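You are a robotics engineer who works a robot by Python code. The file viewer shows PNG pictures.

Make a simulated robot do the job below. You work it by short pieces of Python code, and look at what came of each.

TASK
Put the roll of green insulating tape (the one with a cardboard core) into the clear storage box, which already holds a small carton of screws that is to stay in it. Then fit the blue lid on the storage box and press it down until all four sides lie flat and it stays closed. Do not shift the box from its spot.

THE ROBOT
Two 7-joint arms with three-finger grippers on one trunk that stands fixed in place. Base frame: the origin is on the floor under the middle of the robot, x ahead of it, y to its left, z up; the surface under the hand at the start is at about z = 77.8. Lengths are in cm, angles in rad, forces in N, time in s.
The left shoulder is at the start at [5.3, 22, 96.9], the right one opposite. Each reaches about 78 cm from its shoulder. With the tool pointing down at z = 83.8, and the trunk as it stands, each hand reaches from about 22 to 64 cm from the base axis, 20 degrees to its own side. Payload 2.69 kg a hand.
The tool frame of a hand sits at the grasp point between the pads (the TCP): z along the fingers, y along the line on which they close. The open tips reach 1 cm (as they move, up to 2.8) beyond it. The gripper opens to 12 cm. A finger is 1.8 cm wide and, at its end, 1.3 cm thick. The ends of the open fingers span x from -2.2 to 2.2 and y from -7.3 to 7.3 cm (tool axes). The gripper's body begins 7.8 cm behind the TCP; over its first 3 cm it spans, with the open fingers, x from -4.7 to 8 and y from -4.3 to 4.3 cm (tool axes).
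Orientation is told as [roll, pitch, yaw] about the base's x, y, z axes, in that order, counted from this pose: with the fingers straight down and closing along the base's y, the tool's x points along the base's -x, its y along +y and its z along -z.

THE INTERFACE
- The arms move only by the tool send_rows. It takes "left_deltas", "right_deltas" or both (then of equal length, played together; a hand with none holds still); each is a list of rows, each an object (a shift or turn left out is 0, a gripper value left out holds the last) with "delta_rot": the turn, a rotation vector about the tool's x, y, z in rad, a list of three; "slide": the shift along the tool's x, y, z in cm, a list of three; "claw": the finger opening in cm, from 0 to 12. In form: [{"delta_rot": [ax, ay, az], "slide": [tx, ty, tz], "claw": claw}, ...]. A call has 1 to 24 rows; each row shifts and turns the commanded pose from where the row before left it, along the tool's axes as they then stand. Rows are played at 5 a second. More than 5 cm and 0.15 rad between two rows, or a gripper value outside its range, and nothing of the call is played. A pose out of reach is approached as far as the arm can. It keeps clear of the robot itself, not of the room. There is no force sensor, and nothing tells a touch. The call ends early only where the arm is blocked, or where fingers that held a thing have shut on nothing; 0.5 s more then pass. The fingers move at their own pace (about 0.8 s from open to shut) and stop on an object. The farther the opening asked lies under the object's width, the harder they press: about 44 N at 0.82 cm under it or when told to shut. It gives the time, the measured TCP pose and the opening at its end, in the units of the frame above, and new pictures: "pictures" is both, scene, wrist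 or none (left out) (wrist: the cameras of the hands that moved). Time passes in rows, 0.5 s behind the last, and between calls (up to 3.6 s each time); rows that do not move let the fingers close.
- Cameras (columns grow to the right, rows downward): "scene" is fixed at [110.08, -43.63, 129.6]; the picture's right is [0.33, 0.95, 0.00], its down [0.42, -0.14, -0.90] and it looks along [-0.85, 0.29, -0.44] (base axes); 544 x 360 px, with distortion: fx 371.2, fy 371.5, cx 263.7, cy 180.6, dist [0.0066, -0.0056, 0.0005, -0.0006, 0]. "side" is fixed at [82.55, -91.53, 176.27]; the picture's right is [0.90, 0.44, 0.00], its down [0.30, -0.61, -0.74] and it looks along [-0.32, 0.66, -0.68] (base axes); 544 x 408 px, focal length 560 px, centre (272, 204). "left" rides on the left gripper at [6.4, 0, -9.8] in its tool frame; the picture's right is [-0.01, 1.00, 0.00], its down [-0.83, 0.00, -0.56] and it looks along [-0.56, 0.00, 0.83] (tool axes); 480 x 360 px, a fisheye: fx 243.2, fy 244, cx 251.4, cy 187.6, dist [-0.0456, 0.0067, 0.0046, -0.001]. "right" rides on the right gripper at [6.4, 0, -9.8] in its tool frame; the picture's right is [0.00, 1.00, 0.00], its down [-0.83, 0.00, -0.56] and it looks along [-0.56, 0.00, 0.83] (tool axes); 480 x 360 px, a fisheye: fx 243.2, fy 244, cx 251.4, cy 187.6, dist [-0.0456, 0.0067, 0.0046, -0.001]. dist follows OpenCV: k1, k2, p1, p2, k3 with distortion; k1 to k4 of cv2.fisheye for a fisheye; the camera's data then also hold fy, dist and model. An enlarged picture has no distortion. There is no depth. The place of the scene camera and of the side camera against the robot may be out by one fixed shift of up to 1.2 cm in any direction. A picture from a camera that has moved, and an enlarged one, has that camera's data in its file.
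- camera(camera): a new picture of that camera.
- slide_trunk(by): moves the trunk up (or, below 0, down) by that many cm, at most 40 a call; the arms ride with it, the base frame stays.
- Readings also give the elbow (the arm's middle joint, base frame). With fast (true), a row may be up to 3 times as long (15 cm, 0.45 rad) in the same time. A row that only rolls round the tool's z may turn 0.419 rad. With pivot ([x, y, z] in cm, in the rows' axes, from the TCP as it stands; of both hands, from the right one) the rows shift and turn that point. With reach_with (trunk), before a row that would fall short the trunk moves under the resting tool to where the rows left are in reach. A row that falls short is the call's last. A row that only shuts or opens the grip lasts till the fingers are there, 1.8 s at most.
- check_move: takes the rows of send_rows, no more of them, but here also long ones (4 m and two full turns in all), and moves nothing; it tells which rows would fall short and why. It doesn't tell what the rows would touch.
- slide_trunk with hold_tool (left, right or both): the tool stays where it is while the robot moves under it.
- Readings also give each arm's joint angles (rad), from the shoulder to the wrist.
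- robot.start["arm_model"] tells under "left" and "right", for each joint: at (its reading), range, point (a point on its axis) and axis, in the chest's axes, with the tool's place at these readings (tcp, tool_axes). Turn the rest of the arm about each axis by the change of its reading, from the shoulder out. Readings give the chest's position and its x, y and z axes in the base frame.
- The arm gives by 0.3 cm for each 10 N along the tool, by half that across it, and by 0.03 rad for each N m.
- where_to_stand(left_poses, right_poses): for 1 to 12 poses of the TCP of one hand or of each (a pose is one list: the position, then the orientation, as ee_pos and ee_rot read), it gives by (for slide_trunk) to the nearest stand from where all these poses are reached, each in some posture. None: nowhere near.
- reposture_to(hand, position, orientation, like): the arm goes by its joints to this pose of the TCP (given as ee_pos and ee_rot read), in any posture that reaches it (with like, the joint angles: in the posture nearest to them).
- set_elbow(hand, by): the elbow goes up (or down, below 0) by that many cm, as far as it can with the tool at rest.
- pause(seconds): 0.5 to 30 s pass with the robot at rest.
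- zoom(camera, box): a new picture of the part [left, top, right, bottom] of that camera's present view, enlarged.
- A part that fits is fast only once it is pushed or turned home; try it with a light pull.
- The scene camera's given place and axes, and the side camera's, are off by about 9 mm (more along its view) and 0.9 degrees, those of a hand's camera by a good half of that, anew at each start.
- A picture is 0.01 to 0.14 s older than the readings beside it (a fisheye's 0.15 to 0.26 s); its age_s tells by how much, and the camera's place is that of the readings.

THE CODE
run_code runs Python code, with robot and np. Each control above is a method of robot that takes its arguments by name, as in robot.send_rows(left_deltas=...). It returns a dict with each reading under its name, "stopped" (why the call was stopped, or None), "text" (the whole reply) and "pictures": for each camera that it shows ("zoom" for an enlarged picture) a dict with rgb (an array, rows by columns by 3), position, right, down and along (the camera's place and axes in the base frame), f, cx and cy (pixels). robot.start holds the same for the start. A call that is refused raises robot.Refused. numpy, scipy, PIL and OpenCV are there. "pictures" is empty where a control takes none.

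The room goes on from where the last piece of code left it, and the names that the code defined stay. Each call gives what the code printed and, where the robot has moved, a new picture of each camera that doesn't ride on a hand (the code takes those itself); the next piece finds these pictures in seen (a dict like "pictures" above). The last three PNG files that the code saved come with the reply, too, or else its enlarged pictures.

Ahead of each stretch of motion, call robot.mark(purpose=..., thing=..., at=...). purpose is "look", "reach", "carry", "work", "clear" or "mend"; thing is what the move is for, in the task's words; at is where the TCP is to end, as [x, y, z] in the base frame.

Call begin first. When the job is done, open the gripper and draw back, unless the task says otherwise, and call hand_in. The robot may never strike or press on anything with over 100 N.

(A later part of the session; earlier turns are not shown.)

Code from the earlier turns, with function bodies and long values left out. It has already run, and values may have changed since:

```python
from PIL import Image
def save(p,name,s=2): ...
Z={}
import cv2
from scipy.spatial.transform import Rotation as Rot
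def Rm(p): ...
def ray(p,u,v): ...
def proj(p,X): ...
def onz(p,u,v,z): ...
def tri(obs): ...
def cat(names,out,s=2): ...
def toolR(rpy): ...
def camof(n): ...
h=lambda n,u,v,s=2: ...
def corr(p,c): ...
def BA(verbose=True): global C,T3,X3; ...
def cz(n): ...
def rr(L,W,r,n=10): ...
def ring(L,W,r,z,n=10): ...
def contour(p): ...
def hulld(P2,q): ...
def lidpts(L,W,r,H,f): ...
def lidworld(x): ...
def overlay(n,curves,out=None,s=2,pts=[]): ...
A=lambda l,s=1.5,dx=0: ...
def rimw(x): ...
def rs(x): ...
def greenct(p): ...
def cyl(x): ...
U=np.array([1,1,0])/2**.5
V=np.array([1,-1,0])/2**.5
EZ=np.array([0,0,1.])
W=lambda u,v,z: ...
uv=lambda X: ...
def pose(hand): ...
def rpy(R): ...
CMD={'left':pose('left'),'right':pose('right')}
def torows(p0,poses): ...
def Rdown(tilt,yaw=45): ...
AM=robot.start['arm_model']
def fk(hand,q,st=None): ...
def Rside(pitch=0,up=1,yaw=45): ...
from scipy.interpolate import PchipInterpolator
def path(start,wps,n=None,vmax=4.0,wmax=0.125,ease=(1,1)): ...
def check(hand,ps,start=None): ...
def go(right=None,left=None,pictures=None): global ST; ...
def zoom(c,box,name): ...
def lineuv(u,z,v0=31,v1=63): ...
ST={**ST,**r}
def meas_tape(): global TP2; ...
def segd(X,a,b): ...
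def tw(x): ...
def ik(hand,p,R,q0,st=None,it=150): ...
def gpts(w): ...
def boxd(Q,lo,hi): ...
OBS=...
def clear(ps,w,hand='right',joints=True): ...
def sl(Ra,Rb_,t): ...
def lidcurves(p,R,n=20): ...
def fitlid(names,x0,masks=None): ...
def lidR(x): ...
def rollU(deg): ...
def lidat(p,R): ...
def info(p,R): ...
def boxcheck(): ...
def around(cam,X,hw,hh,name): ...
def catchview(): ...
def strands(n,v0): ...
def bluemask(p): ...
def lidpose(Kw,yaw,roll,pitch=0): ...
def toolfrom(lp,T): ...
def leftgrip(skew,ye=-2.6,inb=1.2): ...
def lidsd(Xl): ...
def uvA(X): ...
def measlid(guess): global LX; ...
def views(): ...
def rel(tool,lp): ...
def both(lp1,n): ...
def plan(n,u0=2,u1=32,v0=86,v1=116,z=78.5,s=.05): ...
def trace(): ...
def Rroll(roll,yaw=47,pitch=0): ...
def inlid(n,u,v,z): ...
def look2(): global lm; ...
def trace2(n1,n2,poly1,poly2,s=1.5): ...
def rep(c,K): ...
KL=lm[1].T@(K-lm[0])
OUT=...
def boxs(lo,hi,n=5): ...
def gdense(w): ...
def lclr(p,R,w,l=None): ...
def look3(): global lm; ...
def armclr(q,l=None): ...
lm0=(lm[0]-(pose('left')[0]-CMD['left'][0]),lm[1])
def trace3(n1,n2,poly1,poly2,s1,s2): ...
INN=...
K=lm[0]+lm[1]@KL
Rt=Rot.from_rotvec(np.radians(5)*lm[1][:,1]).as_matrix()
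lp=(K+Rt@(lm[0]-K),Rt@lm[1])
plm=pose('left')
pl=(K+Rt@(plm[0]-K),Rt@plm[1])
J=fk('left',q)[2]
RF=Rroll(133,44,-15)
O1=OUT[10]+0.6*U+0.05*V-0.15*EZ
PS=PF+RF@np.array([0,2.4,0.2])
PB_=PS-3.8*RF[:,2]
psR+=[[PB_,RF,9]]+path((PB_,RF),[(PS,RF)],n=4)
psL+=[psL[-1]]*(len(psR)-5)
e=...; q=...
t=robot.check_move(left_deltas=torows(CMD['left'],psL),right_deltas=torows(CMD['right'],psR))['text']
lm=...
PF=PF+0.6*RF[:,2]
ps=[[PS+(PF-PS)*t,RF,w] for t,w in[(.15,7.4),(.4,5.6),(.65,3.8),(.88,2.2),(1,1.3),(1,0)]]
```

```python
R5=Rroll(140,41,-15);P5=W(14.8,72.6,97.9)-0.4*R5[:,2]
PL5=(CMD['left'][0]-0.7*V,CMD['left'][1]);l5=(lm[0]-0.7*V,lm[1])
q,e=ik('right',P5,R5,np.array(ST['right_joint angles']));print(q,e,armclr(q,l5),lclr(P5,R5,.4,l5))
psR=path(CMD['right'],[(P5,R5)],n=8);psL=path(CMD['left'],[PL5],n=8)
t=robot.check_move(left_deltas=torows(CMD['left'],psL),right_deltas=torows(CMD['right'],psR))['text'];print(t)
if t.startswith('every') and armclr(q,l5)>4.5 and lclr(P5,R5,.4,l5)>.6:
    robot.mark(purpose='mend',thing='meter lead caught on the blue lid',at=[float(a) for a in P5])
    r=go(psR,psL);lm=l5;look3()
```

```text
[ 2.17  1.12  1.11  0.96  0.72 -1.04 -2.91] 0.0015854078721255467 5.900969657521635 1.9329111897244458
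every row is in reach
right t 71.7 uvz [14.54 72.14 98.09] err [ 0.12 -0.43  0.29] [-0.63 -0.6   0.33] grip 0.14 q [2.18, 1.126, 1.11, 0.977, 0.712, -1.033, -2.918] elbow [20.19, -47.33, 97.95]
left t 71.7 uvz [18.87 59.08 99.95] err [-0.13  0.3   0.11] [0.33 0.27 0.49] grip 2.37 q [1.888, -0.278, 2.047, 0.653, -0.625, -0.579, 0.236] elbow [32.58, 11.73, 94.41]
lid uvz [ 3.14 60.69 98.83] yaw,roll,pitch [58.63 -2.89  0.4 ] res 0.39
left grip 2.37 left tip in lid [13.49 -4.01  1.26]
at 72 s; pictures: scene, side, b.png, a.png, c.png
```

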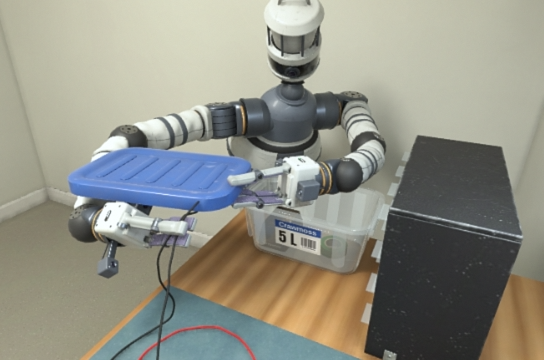

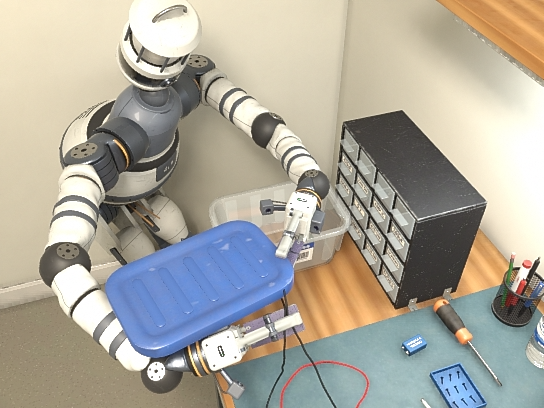

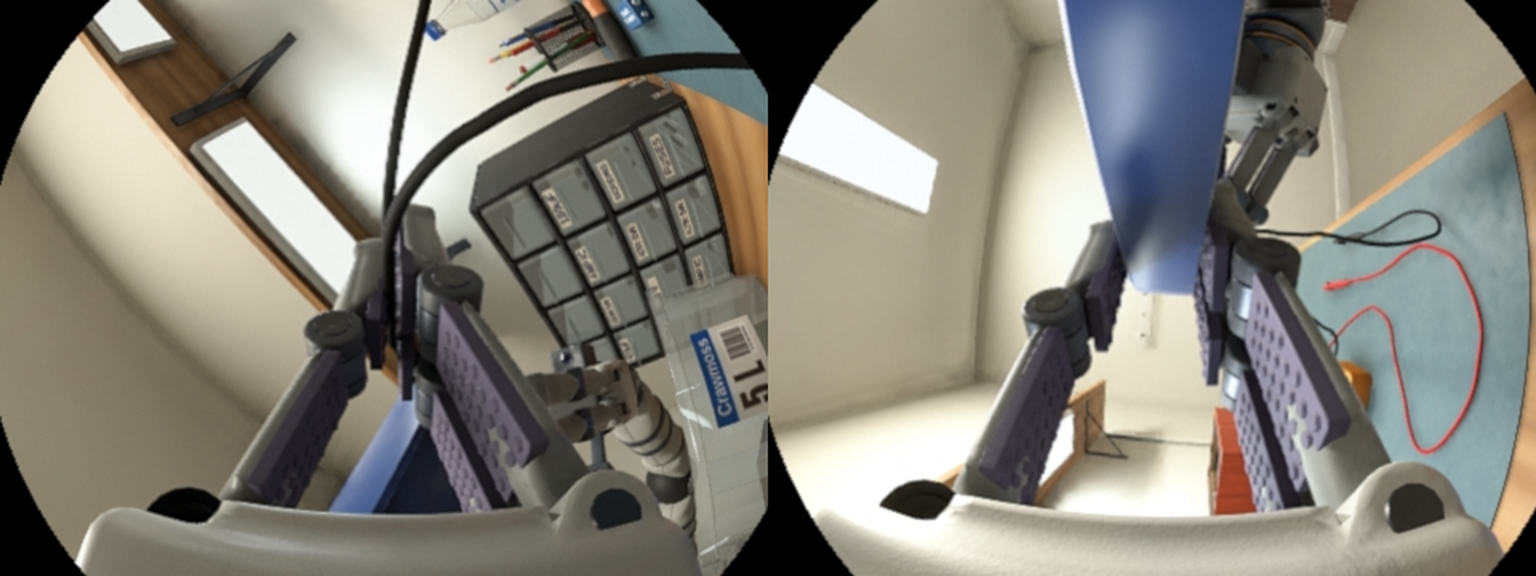

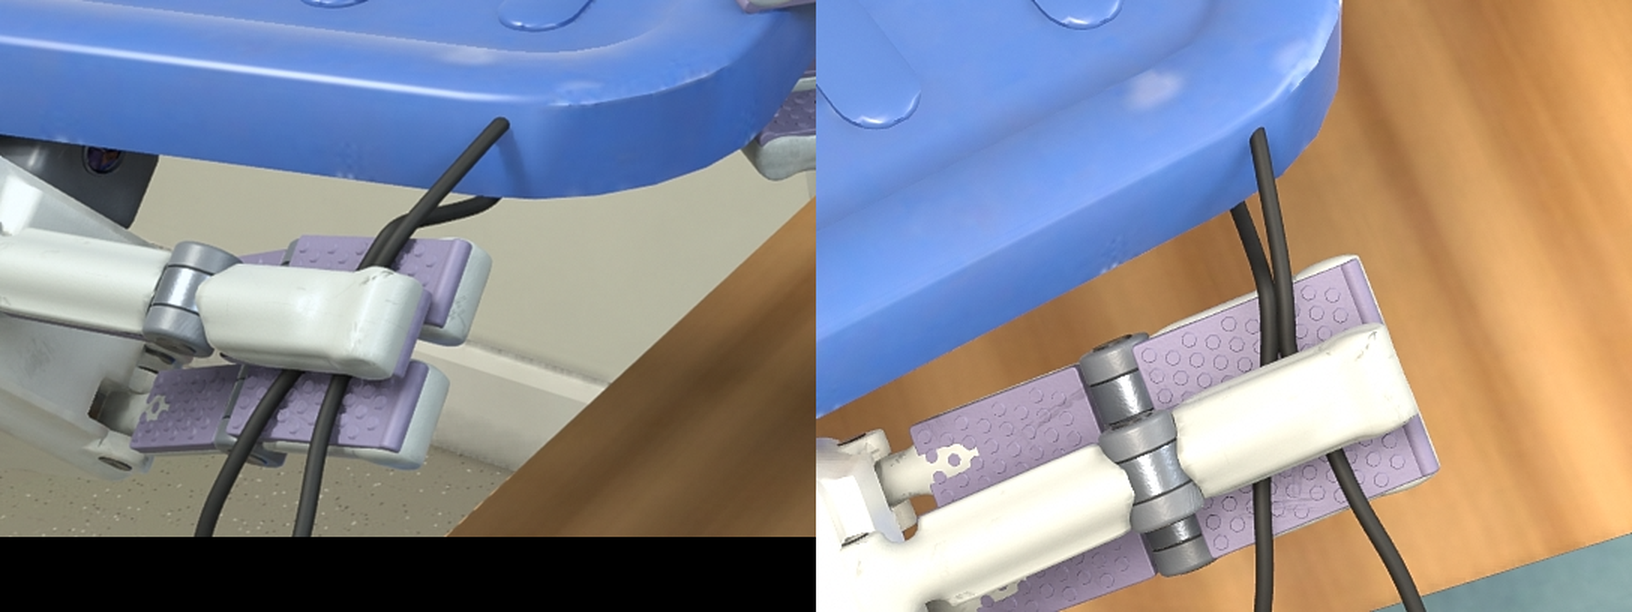

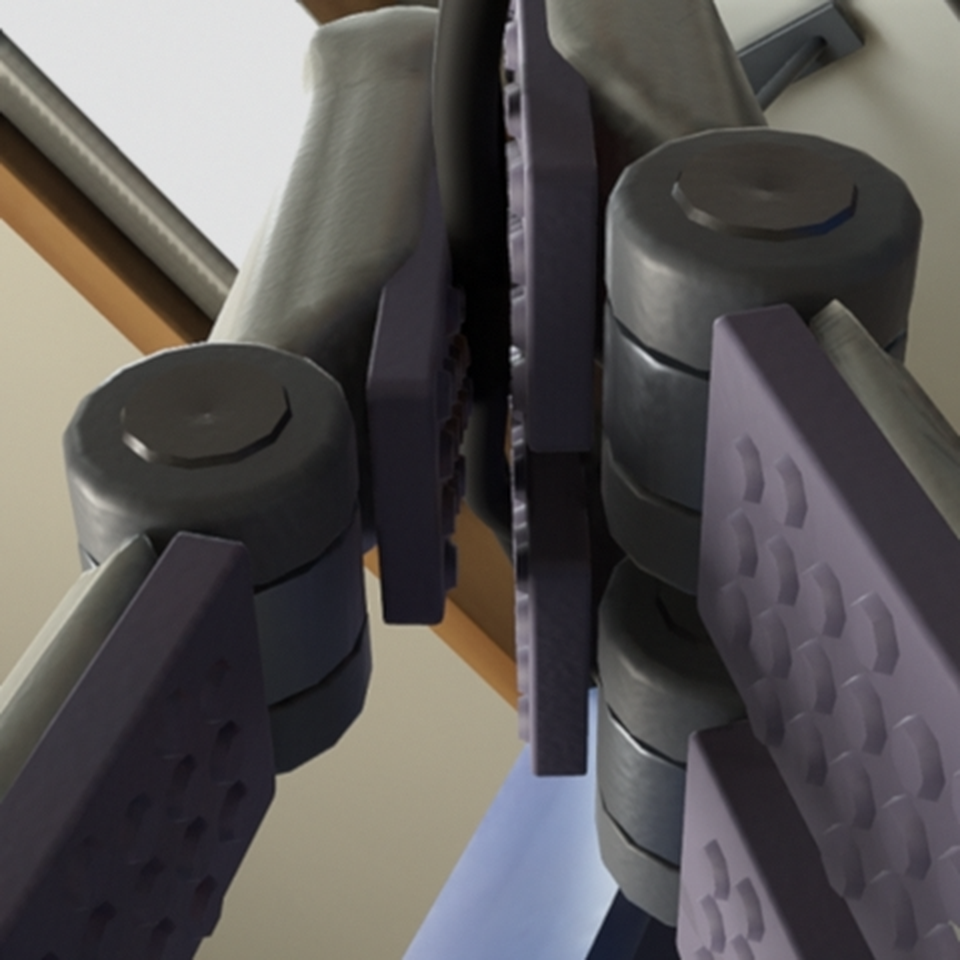

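```python
print('hand-lid',lclr(*pose('right'),.4),'arm',armclr(np.array(ST['right_joint angles'])))
K,e=tri([(cz('sc_c1'),502/1.5,123/1.5),(cz('side_c1'),(1258-816)/1.5,135/1.5)]);KL=lm[1].T@(K-lm[0]);print(KL,uv(K),e)
P6=P5+0.65*W(-.38,.92,-.1)
robot.mark(purpose='mend',thing='meter lead caught on the blue lid',at=[float(a) for a in P6])
r=go(path(CMD['right'],[(P6,R5)],n=3),[[*CMD['left'],None]]*3);look3()
```

```text
hand-lid -0.7537750363200556 arm 3.651516914410768
[10.64 -9.9   1.75] [ 15.8  67.7 101. ] [0.01, 0.01]
right t 72.6 uvz [14.5  72.61 98.09] err [ 0.34 -0.56  0.36] [-0.83 -0.8   0.48] grip 0.16 q [2.171, 1.105, 1.108, 0.93, 0.712, -1.063, -2.902] elbow [20.58, -46.91, 97.77]
left t 72.6 uvz [18.91 59.27 99.97] err [-0.1   0.49  0.13] [0.27 0.32 0.78] grip 2.37 q [1.888, -0.283, 2.049, 0.644, -0.623, -0.578, 0.234] elbow [32.55, 11.41, 94.23]
lid uvz [ 3.17 60.9  98.87] yaw,roll,pitch [59.03 -2.75  0.53] res 0.41
left grip 2.37 left tip in lid [13.48 -4.1   1.28]
at 73 s; pictures: scene, side, b.png, a.png, c.png
```

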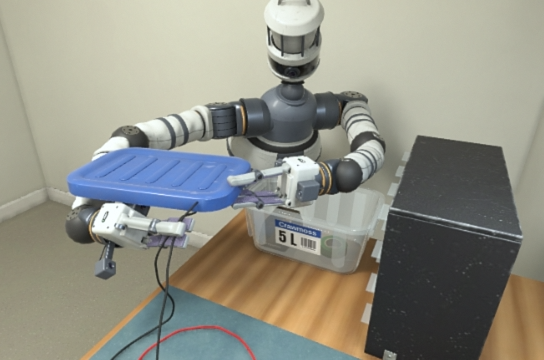

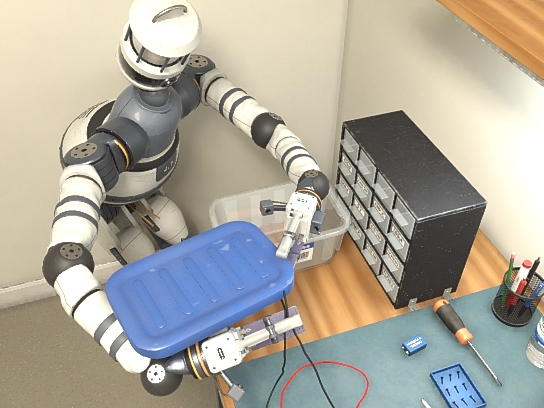

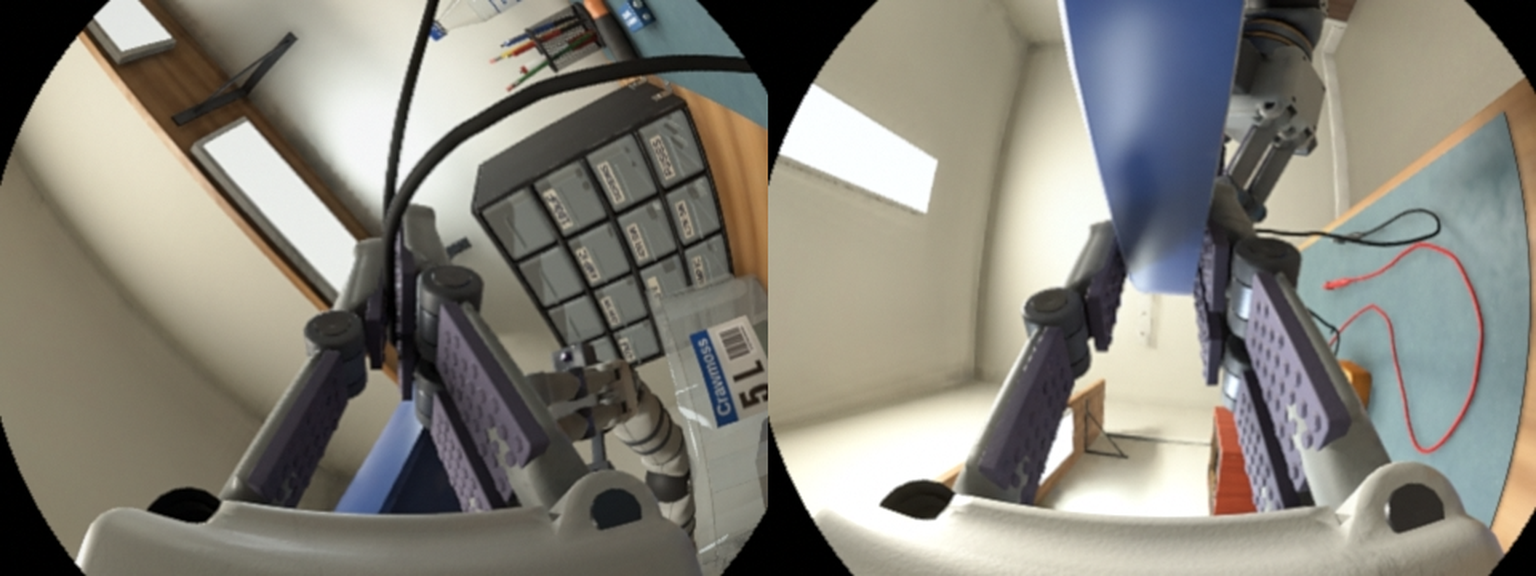

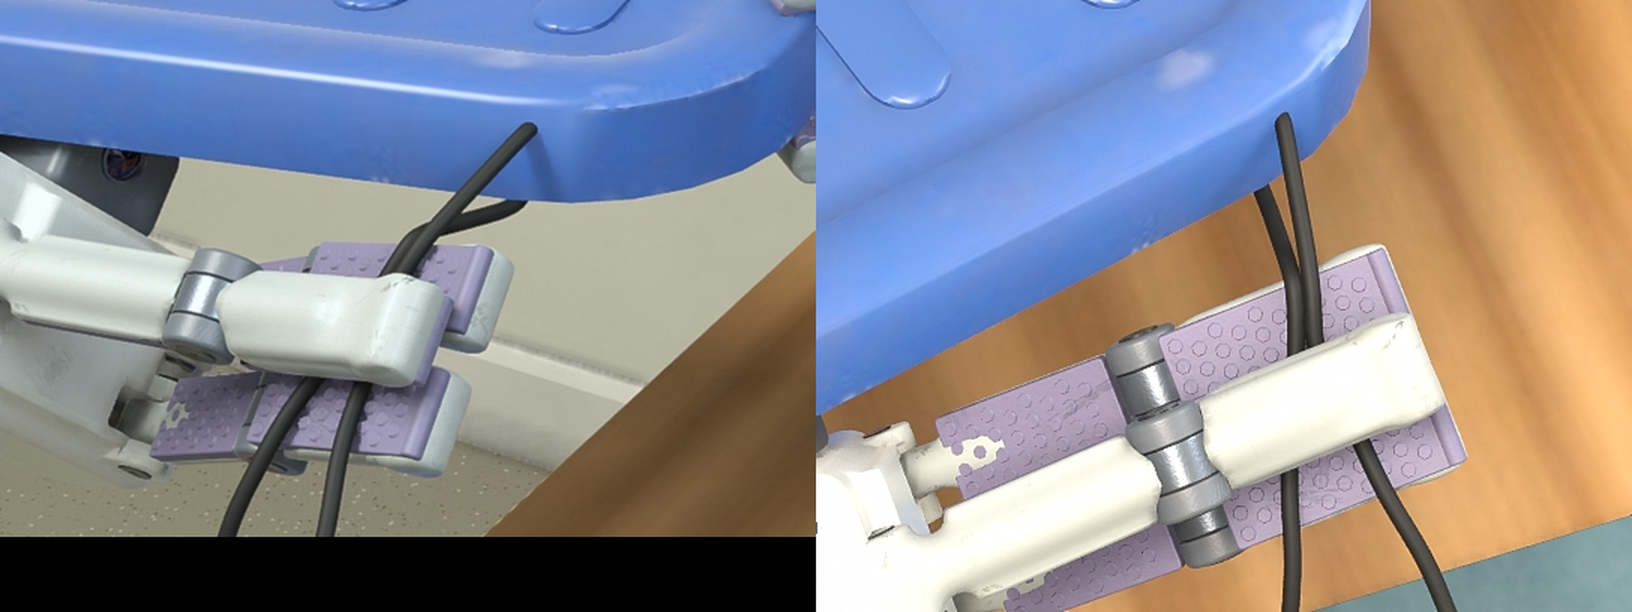

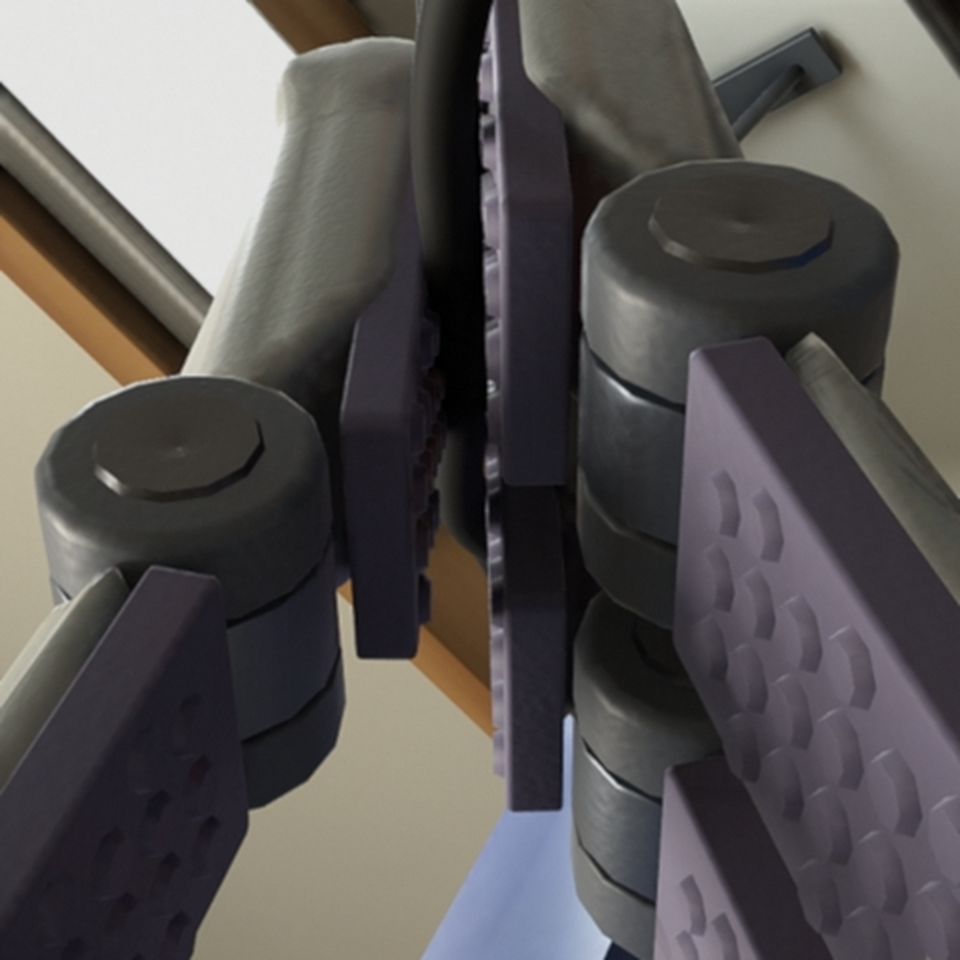

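```python
P6=P6+0.8*W(-.15,.96,-.22)
robot.mark(purpose='mend',thing='meter lead caught on the blue lid',at=[float(a) for a in P6])
r=go(path(CMD['right'],[(P6,R5)],n=3),[[*CMD['left'],None]]*3);look3()
```

```text
right t 73.8 uvz [14.21 73.51 97.73] err [ 0.17 -0.43  0.17] [-0.81 -0.61  0.32] grip 0.16 q [2.143, 1.07, 1.108, 0.843, 0.719, -1.108, -2.878] elbow [21.55, -46.19, 97.69]
left t 73.8 uvz [ 19.01  59.18 100.01] err [0.   0.41 0.17] [-0.09 -0.02  0.62] grip 2.37 q [1.883, -0.279, 2.054, 0.653, -0.623, -0.578, 0.225] elbow [32.31, 11.66, 94.19]
lid uvz [ 3.06 61.74 99.03] yaw,roll,pitch [62.33 -2.8   0.74] res 0.38
left grip 2.37 left tip in lid [13.7  -4.05  1.24]
at 74 s; pictures: scene, side, b.png, a.png, c.png
```

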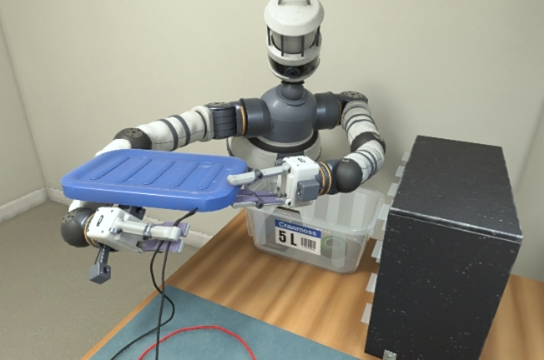

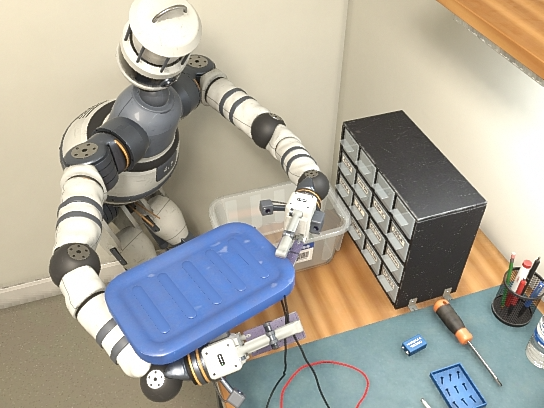

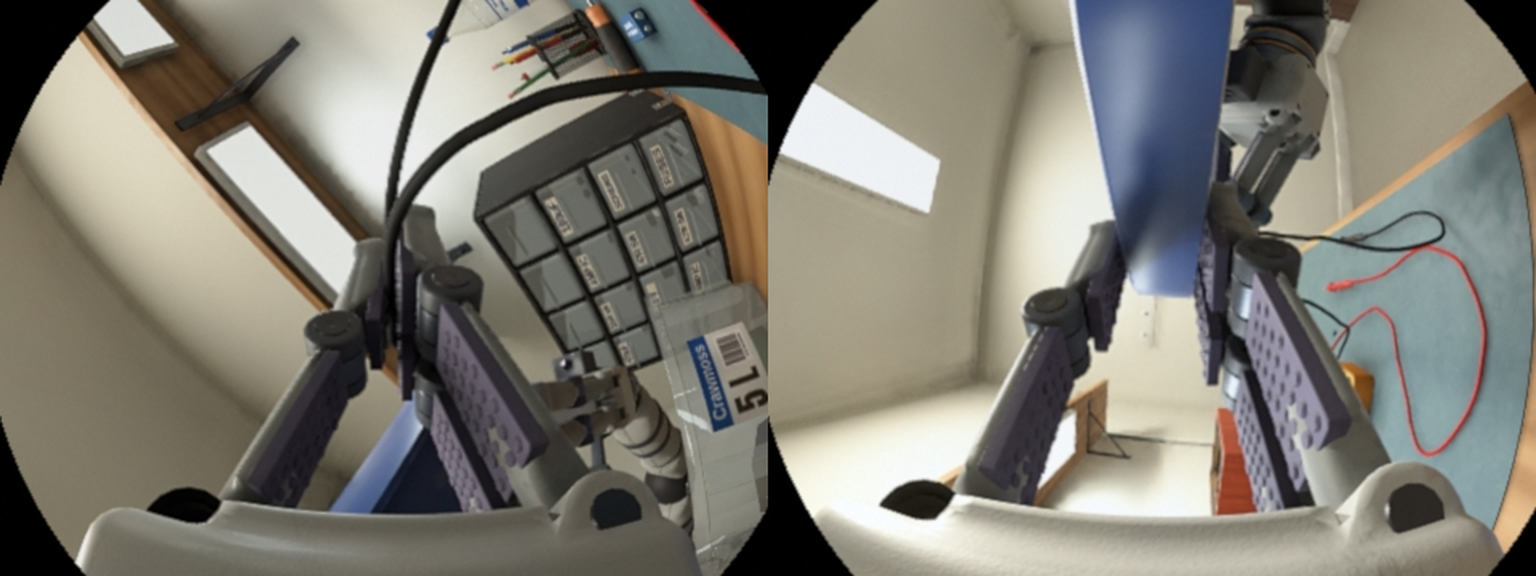

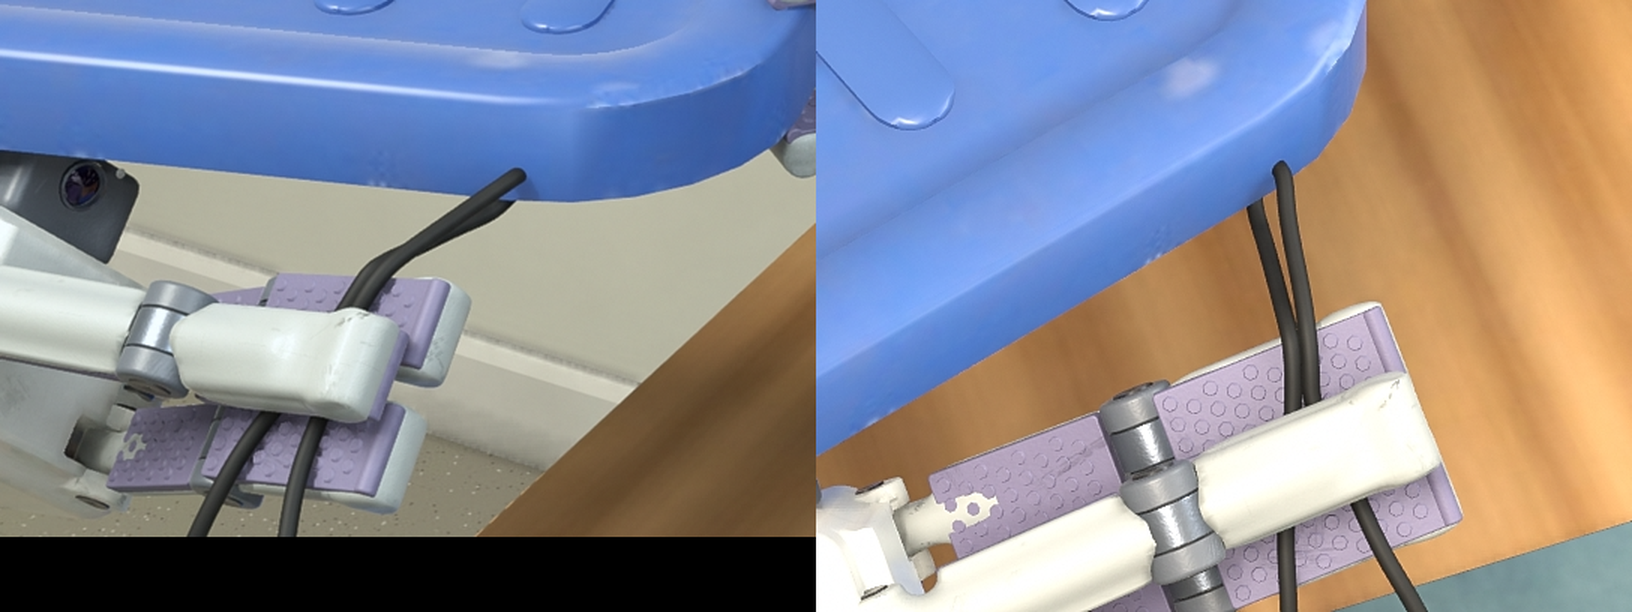

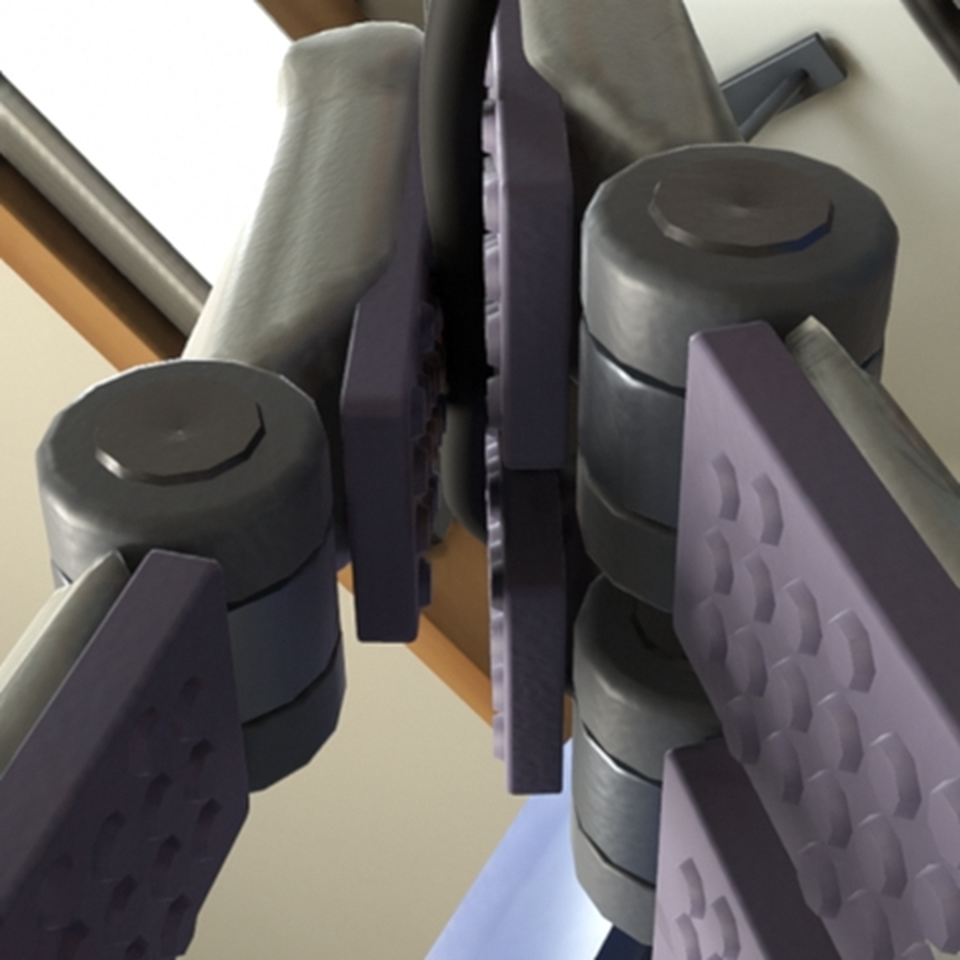

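```python
import inspect
print(CMD['right'], pose('right'))
print(CMD['left'], pose('left'))
look3()
```

```text
(array([ 62.22, -42.35,  97.56]), array([[ 0.63, -0.27,  0.73],
       [-0.47,  0.62,  0.63],
       [-0.62, -0.74,  0.26]])) (array([ 62.03, -41.93,  97.73]), array([[ 0.64, -0.27,  0.72],
       [-0.47,  0.6 ,  0.64],
       [-0.61, -0.75,  0.26]]))
(array([ 55.  , -28.12,  99.84]), array([[-0.99, -0.02,  0.14],
       [-0.13, -0.1 , -0.99],
       [ 0.03, -0.99,  0.1 ]])) (array([ 55.29, -28.41, 100.01]), array([[-0.99, -0.02,  0.15],
       [-0.14, -0.1 , -0.98],
       [ 0.03, -0.99,  0.1 ]]))
lid uvz [ 3.06 61.74 99.03] yaw,roll,pitch [62.34 -2.81  0.75] res 0.41
left grip 2.37 left tip in lid [13.7  -4.05  1.24]
at 74 s; pictures: b.png, a.png, c.png
```

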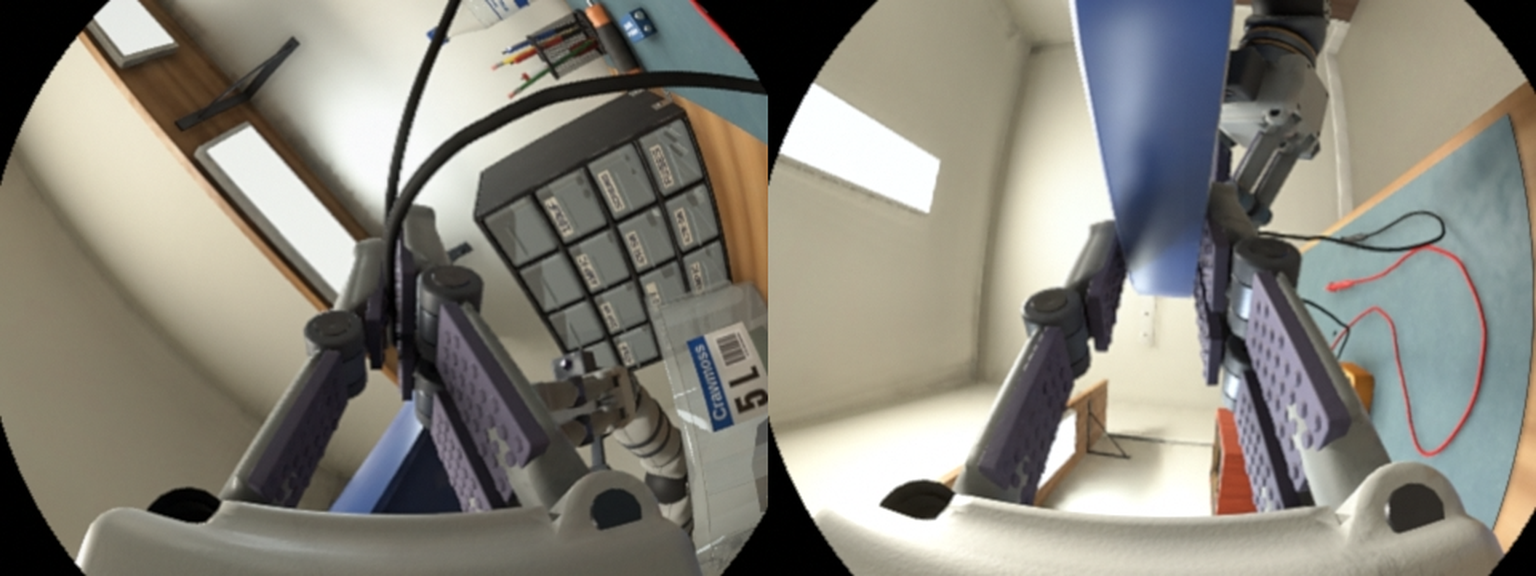

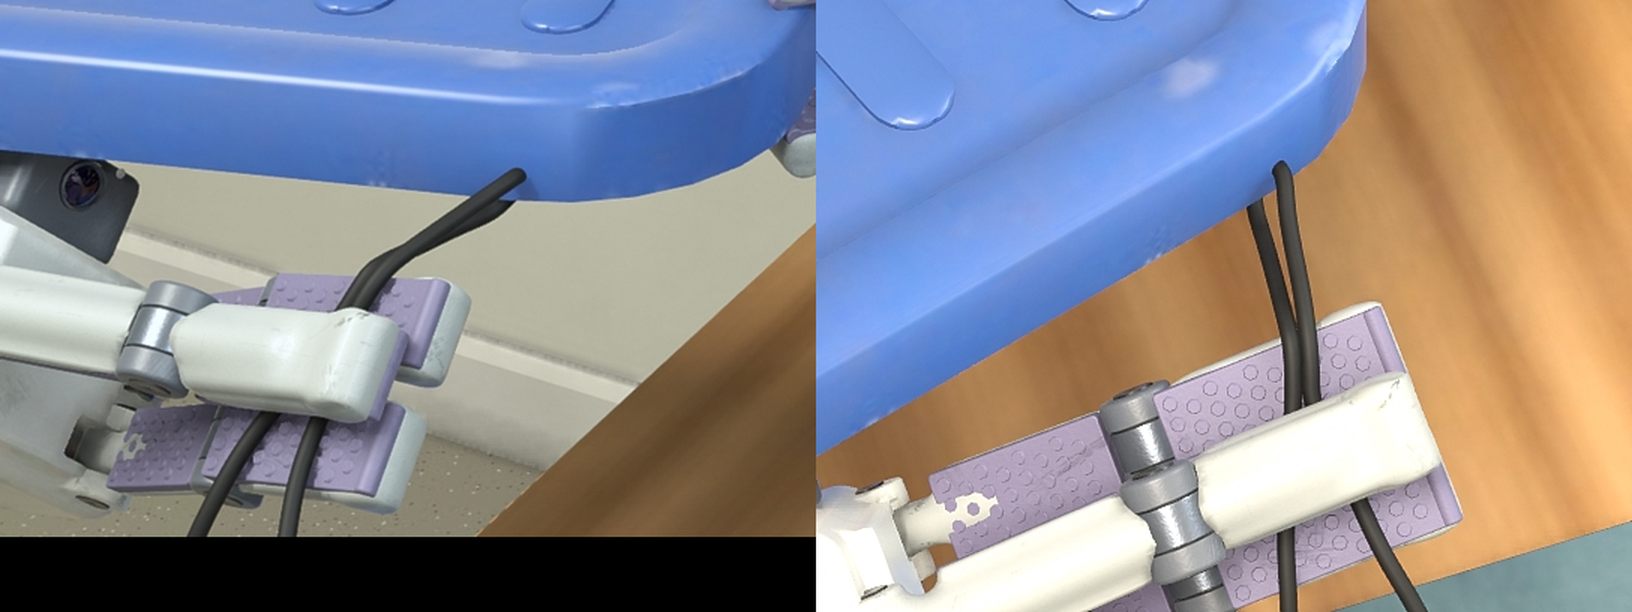

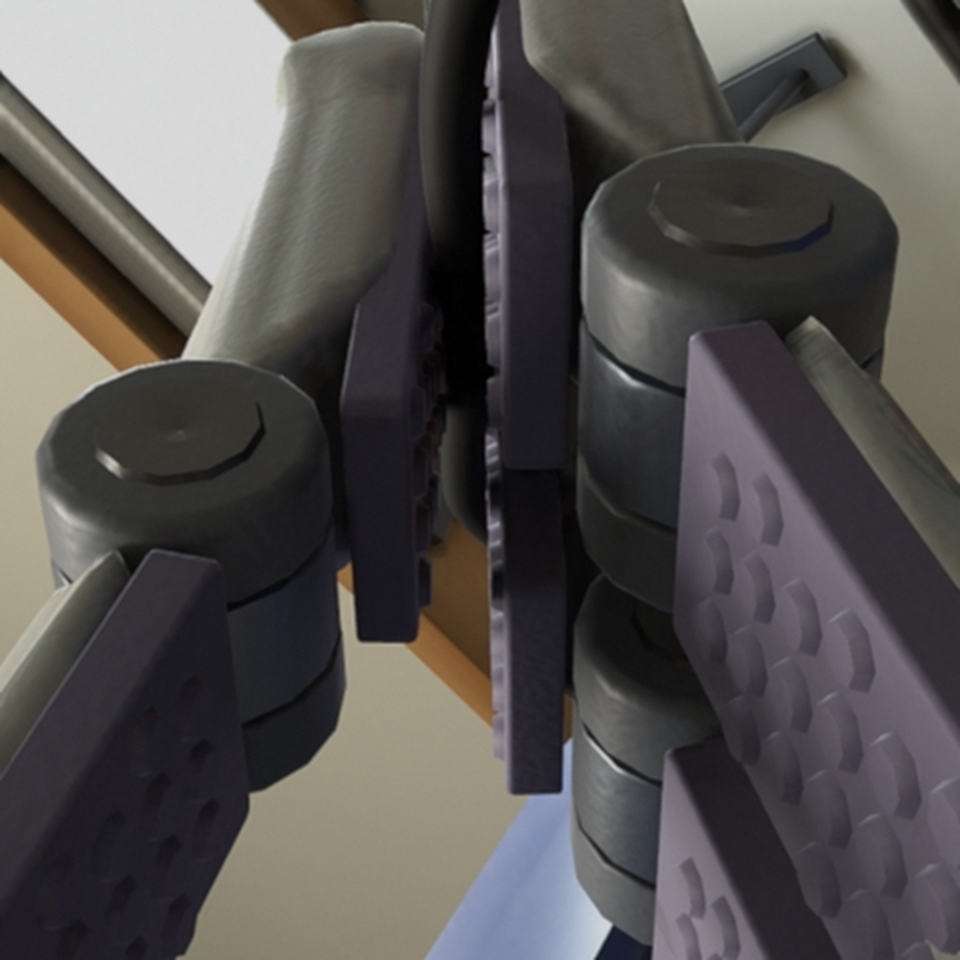

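```python
K=lm[0]+lm[1]@np.array([10.4,-9.9,0.5]);print('knot',uv(K))
p,R=pose('right');G=p+1.0*R[:,2]-0.9*R[:,0];d=(G-K)/np.linalg.norm(G-K);print('pull dir',uv(d),np.linalg.norm(G-K))
P7=P6-0.7*EZ
robot.mark(purpose='mend',thing='blue lid',at=[float(x) for x in P7])
ps=path(CMD['right'],[(P7,R5)],n=3)
print(check('right',ps))
go(right=ps);look3()
```

```text
knot [15.93 68.05 99.88]
pull dir [-0.17  0.95 -0.26] 5.070700730116838
3 rows; max step 0.41 0.0
every row is in reach
None
right t 74.8 uvz [14.36 73.53 97.28] err [ 0.31 -0.41  0.42] [-0.63 -0.6   0.33] grip 0.13 q [2.124, 1.065, 1.112, 0.836, 0.731, -1.114, -2.89] elbow [21.7, -46.27, 97.3]
lid uvz [ 3.15 62.11 98.75] yaw,roll,pitch [63.67 -2.57 -0.05] res 0.46
left grip 2.37 left tip in lid [13.69 -3.95  1.3 ]
at 76 s; pictures: scene, side, b.png, a.png, c.png
```

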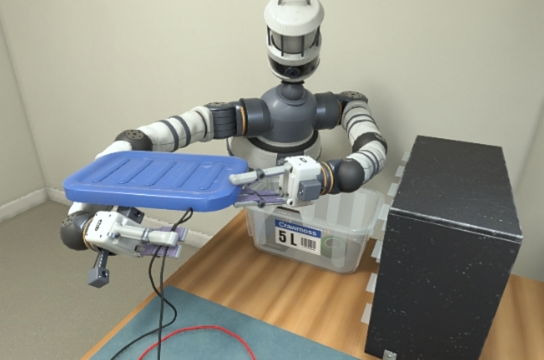

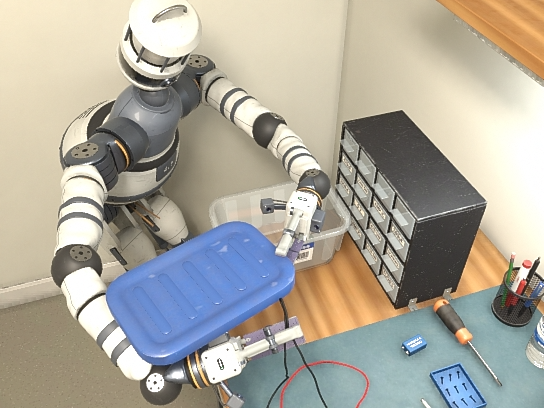

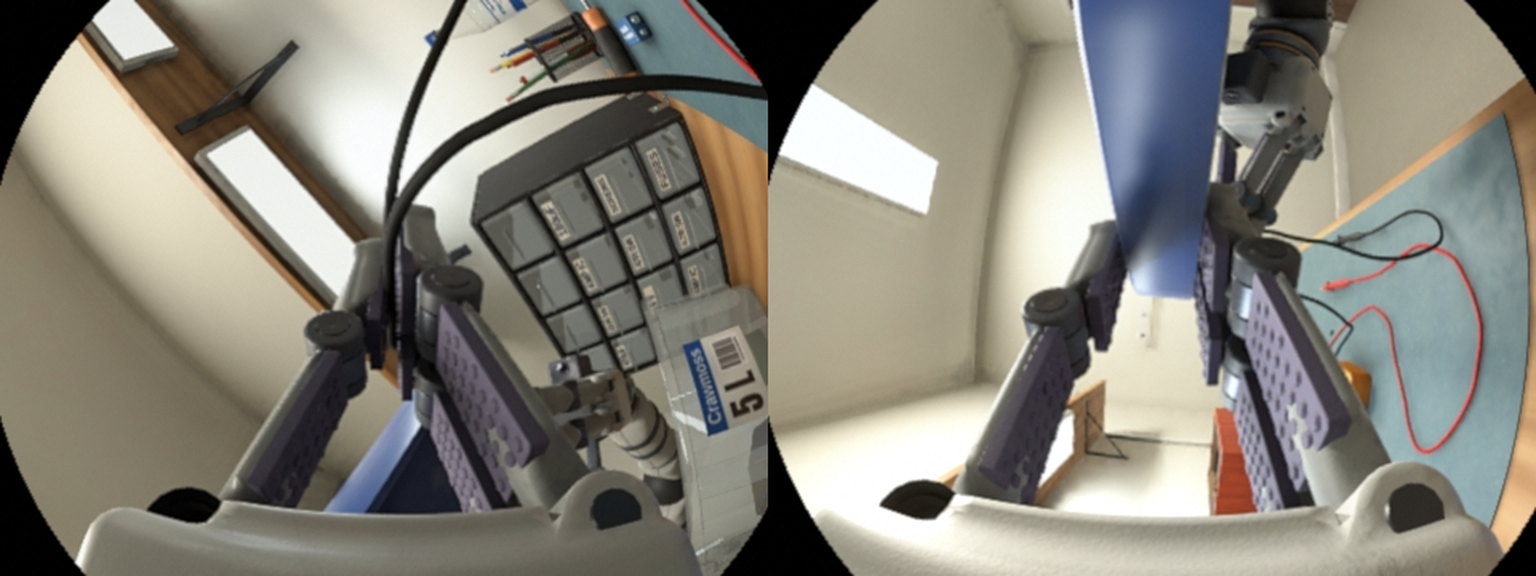

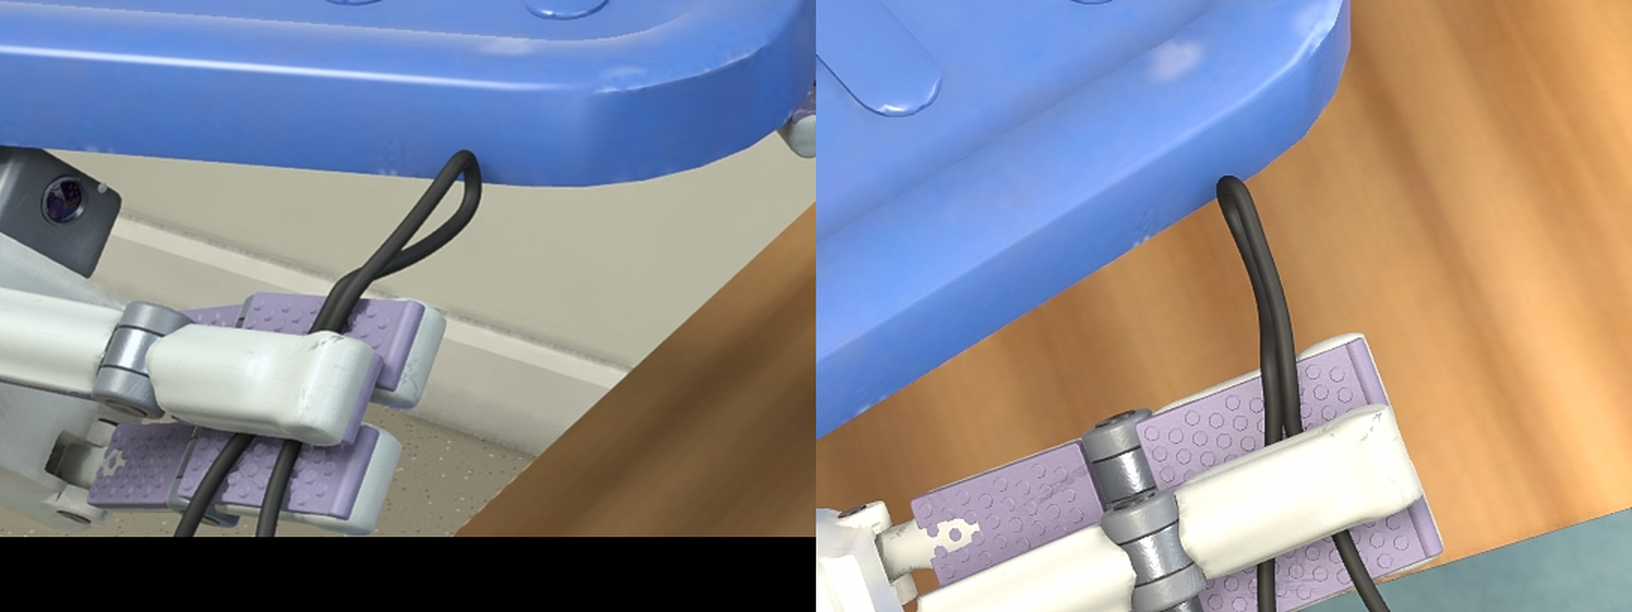

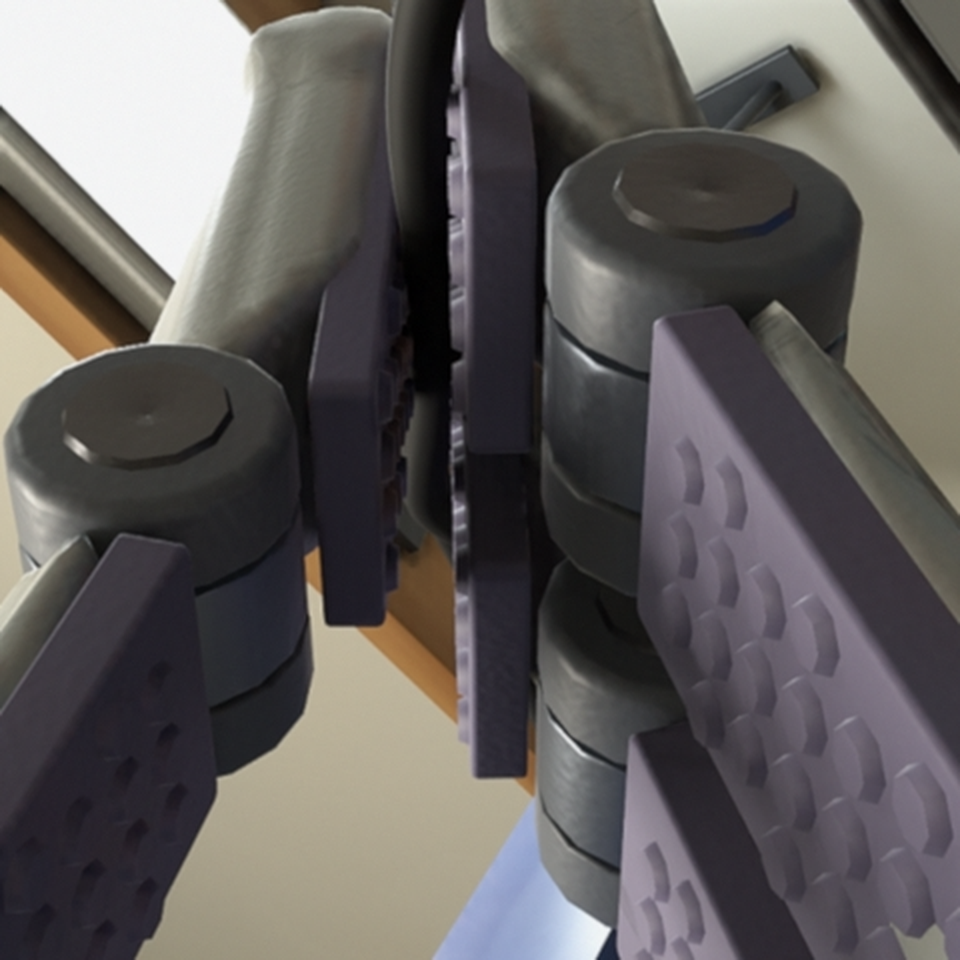

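```python
Z['side_now']=robot.camera(camera='side')['pictures']['side'];Z['sc_now']=robot.camera(camera='scene')['pictures']['scene']
def plan2(n,**k):
    im=plan(n,**k).copy();s=k['s']
    for u in range(int(np.ceil(k['u0']/5))*5,int(k['u1']),5):
        cv2.line(im,(int((u-k['u0'])/s),0),(int((u-k['u0'])/s),im.shape[0]),(255,255,0),1);cv2.putText(im,str(u),(int((u-k['u0'])/s)+2,12),0,.4,(255,255,0))
    return im
k=dict(u0=0,u1=42,v0=55,v1=100,z=78.2,s=.08)
Image.fromarray(np.hstack([plan2('side',**k),plan2('scene',**k),plan2('side_now',**k)])).save('a.png')
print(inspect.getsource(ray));print(Z['sc_c1']['rgb'].shape,Z['side_c1']['rgb'].shape)
A_,r_=tri([('sc_c1',(468/1.5,156/1.5)),('side_c1',((1228-816)/1.5,182/1.5))]) if len(inspect.signature(ray).parameters)==2 else tri([('sc_c1',468/1.5,156/1.5),('side_c1',(1228-816)/1.5,182/1.5)])
print(uv(A_),r_,'in lid',lm[1].T@(A_-lm[0]),'in tool',pose('right')[1].T@(A_-pose('right')[0]))
print(AM['right']['range'],AM['left']['range'])
print('clr',lclr(*pose('right'),0.1),armclr(np.array(ST['right_joint angles'])))
```

```text
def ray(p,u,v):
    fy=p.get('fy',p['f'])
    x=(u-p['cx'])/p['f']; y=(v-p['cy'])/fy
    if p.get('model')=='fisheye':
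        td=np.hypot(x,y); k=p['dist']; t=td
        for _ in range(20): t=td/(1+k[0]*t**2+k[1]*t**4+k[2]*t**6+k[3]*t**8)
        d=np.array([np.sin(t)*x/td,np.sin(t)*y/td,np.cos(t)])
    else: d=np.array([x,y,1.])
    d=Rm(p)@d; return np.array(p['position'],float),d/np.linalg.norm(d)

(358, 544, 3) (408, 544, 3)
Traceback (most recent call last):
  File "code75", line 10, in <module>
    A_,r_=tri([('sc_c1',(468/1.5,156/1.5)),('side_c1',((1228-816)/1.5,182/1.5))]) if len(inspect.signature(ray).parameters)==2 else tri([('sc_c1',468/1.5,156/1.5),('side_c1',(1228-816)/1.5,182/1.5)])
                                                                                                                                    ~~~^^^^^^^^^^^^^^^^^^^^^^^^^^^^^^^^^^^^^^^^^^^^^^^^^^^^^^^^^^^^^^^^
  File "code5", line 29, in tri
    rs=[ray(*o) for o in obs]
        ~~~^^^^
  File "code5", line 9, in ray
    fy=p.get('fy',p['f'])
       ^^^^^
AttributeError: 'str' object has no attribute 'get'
at 76 s; pictures: a.png
```

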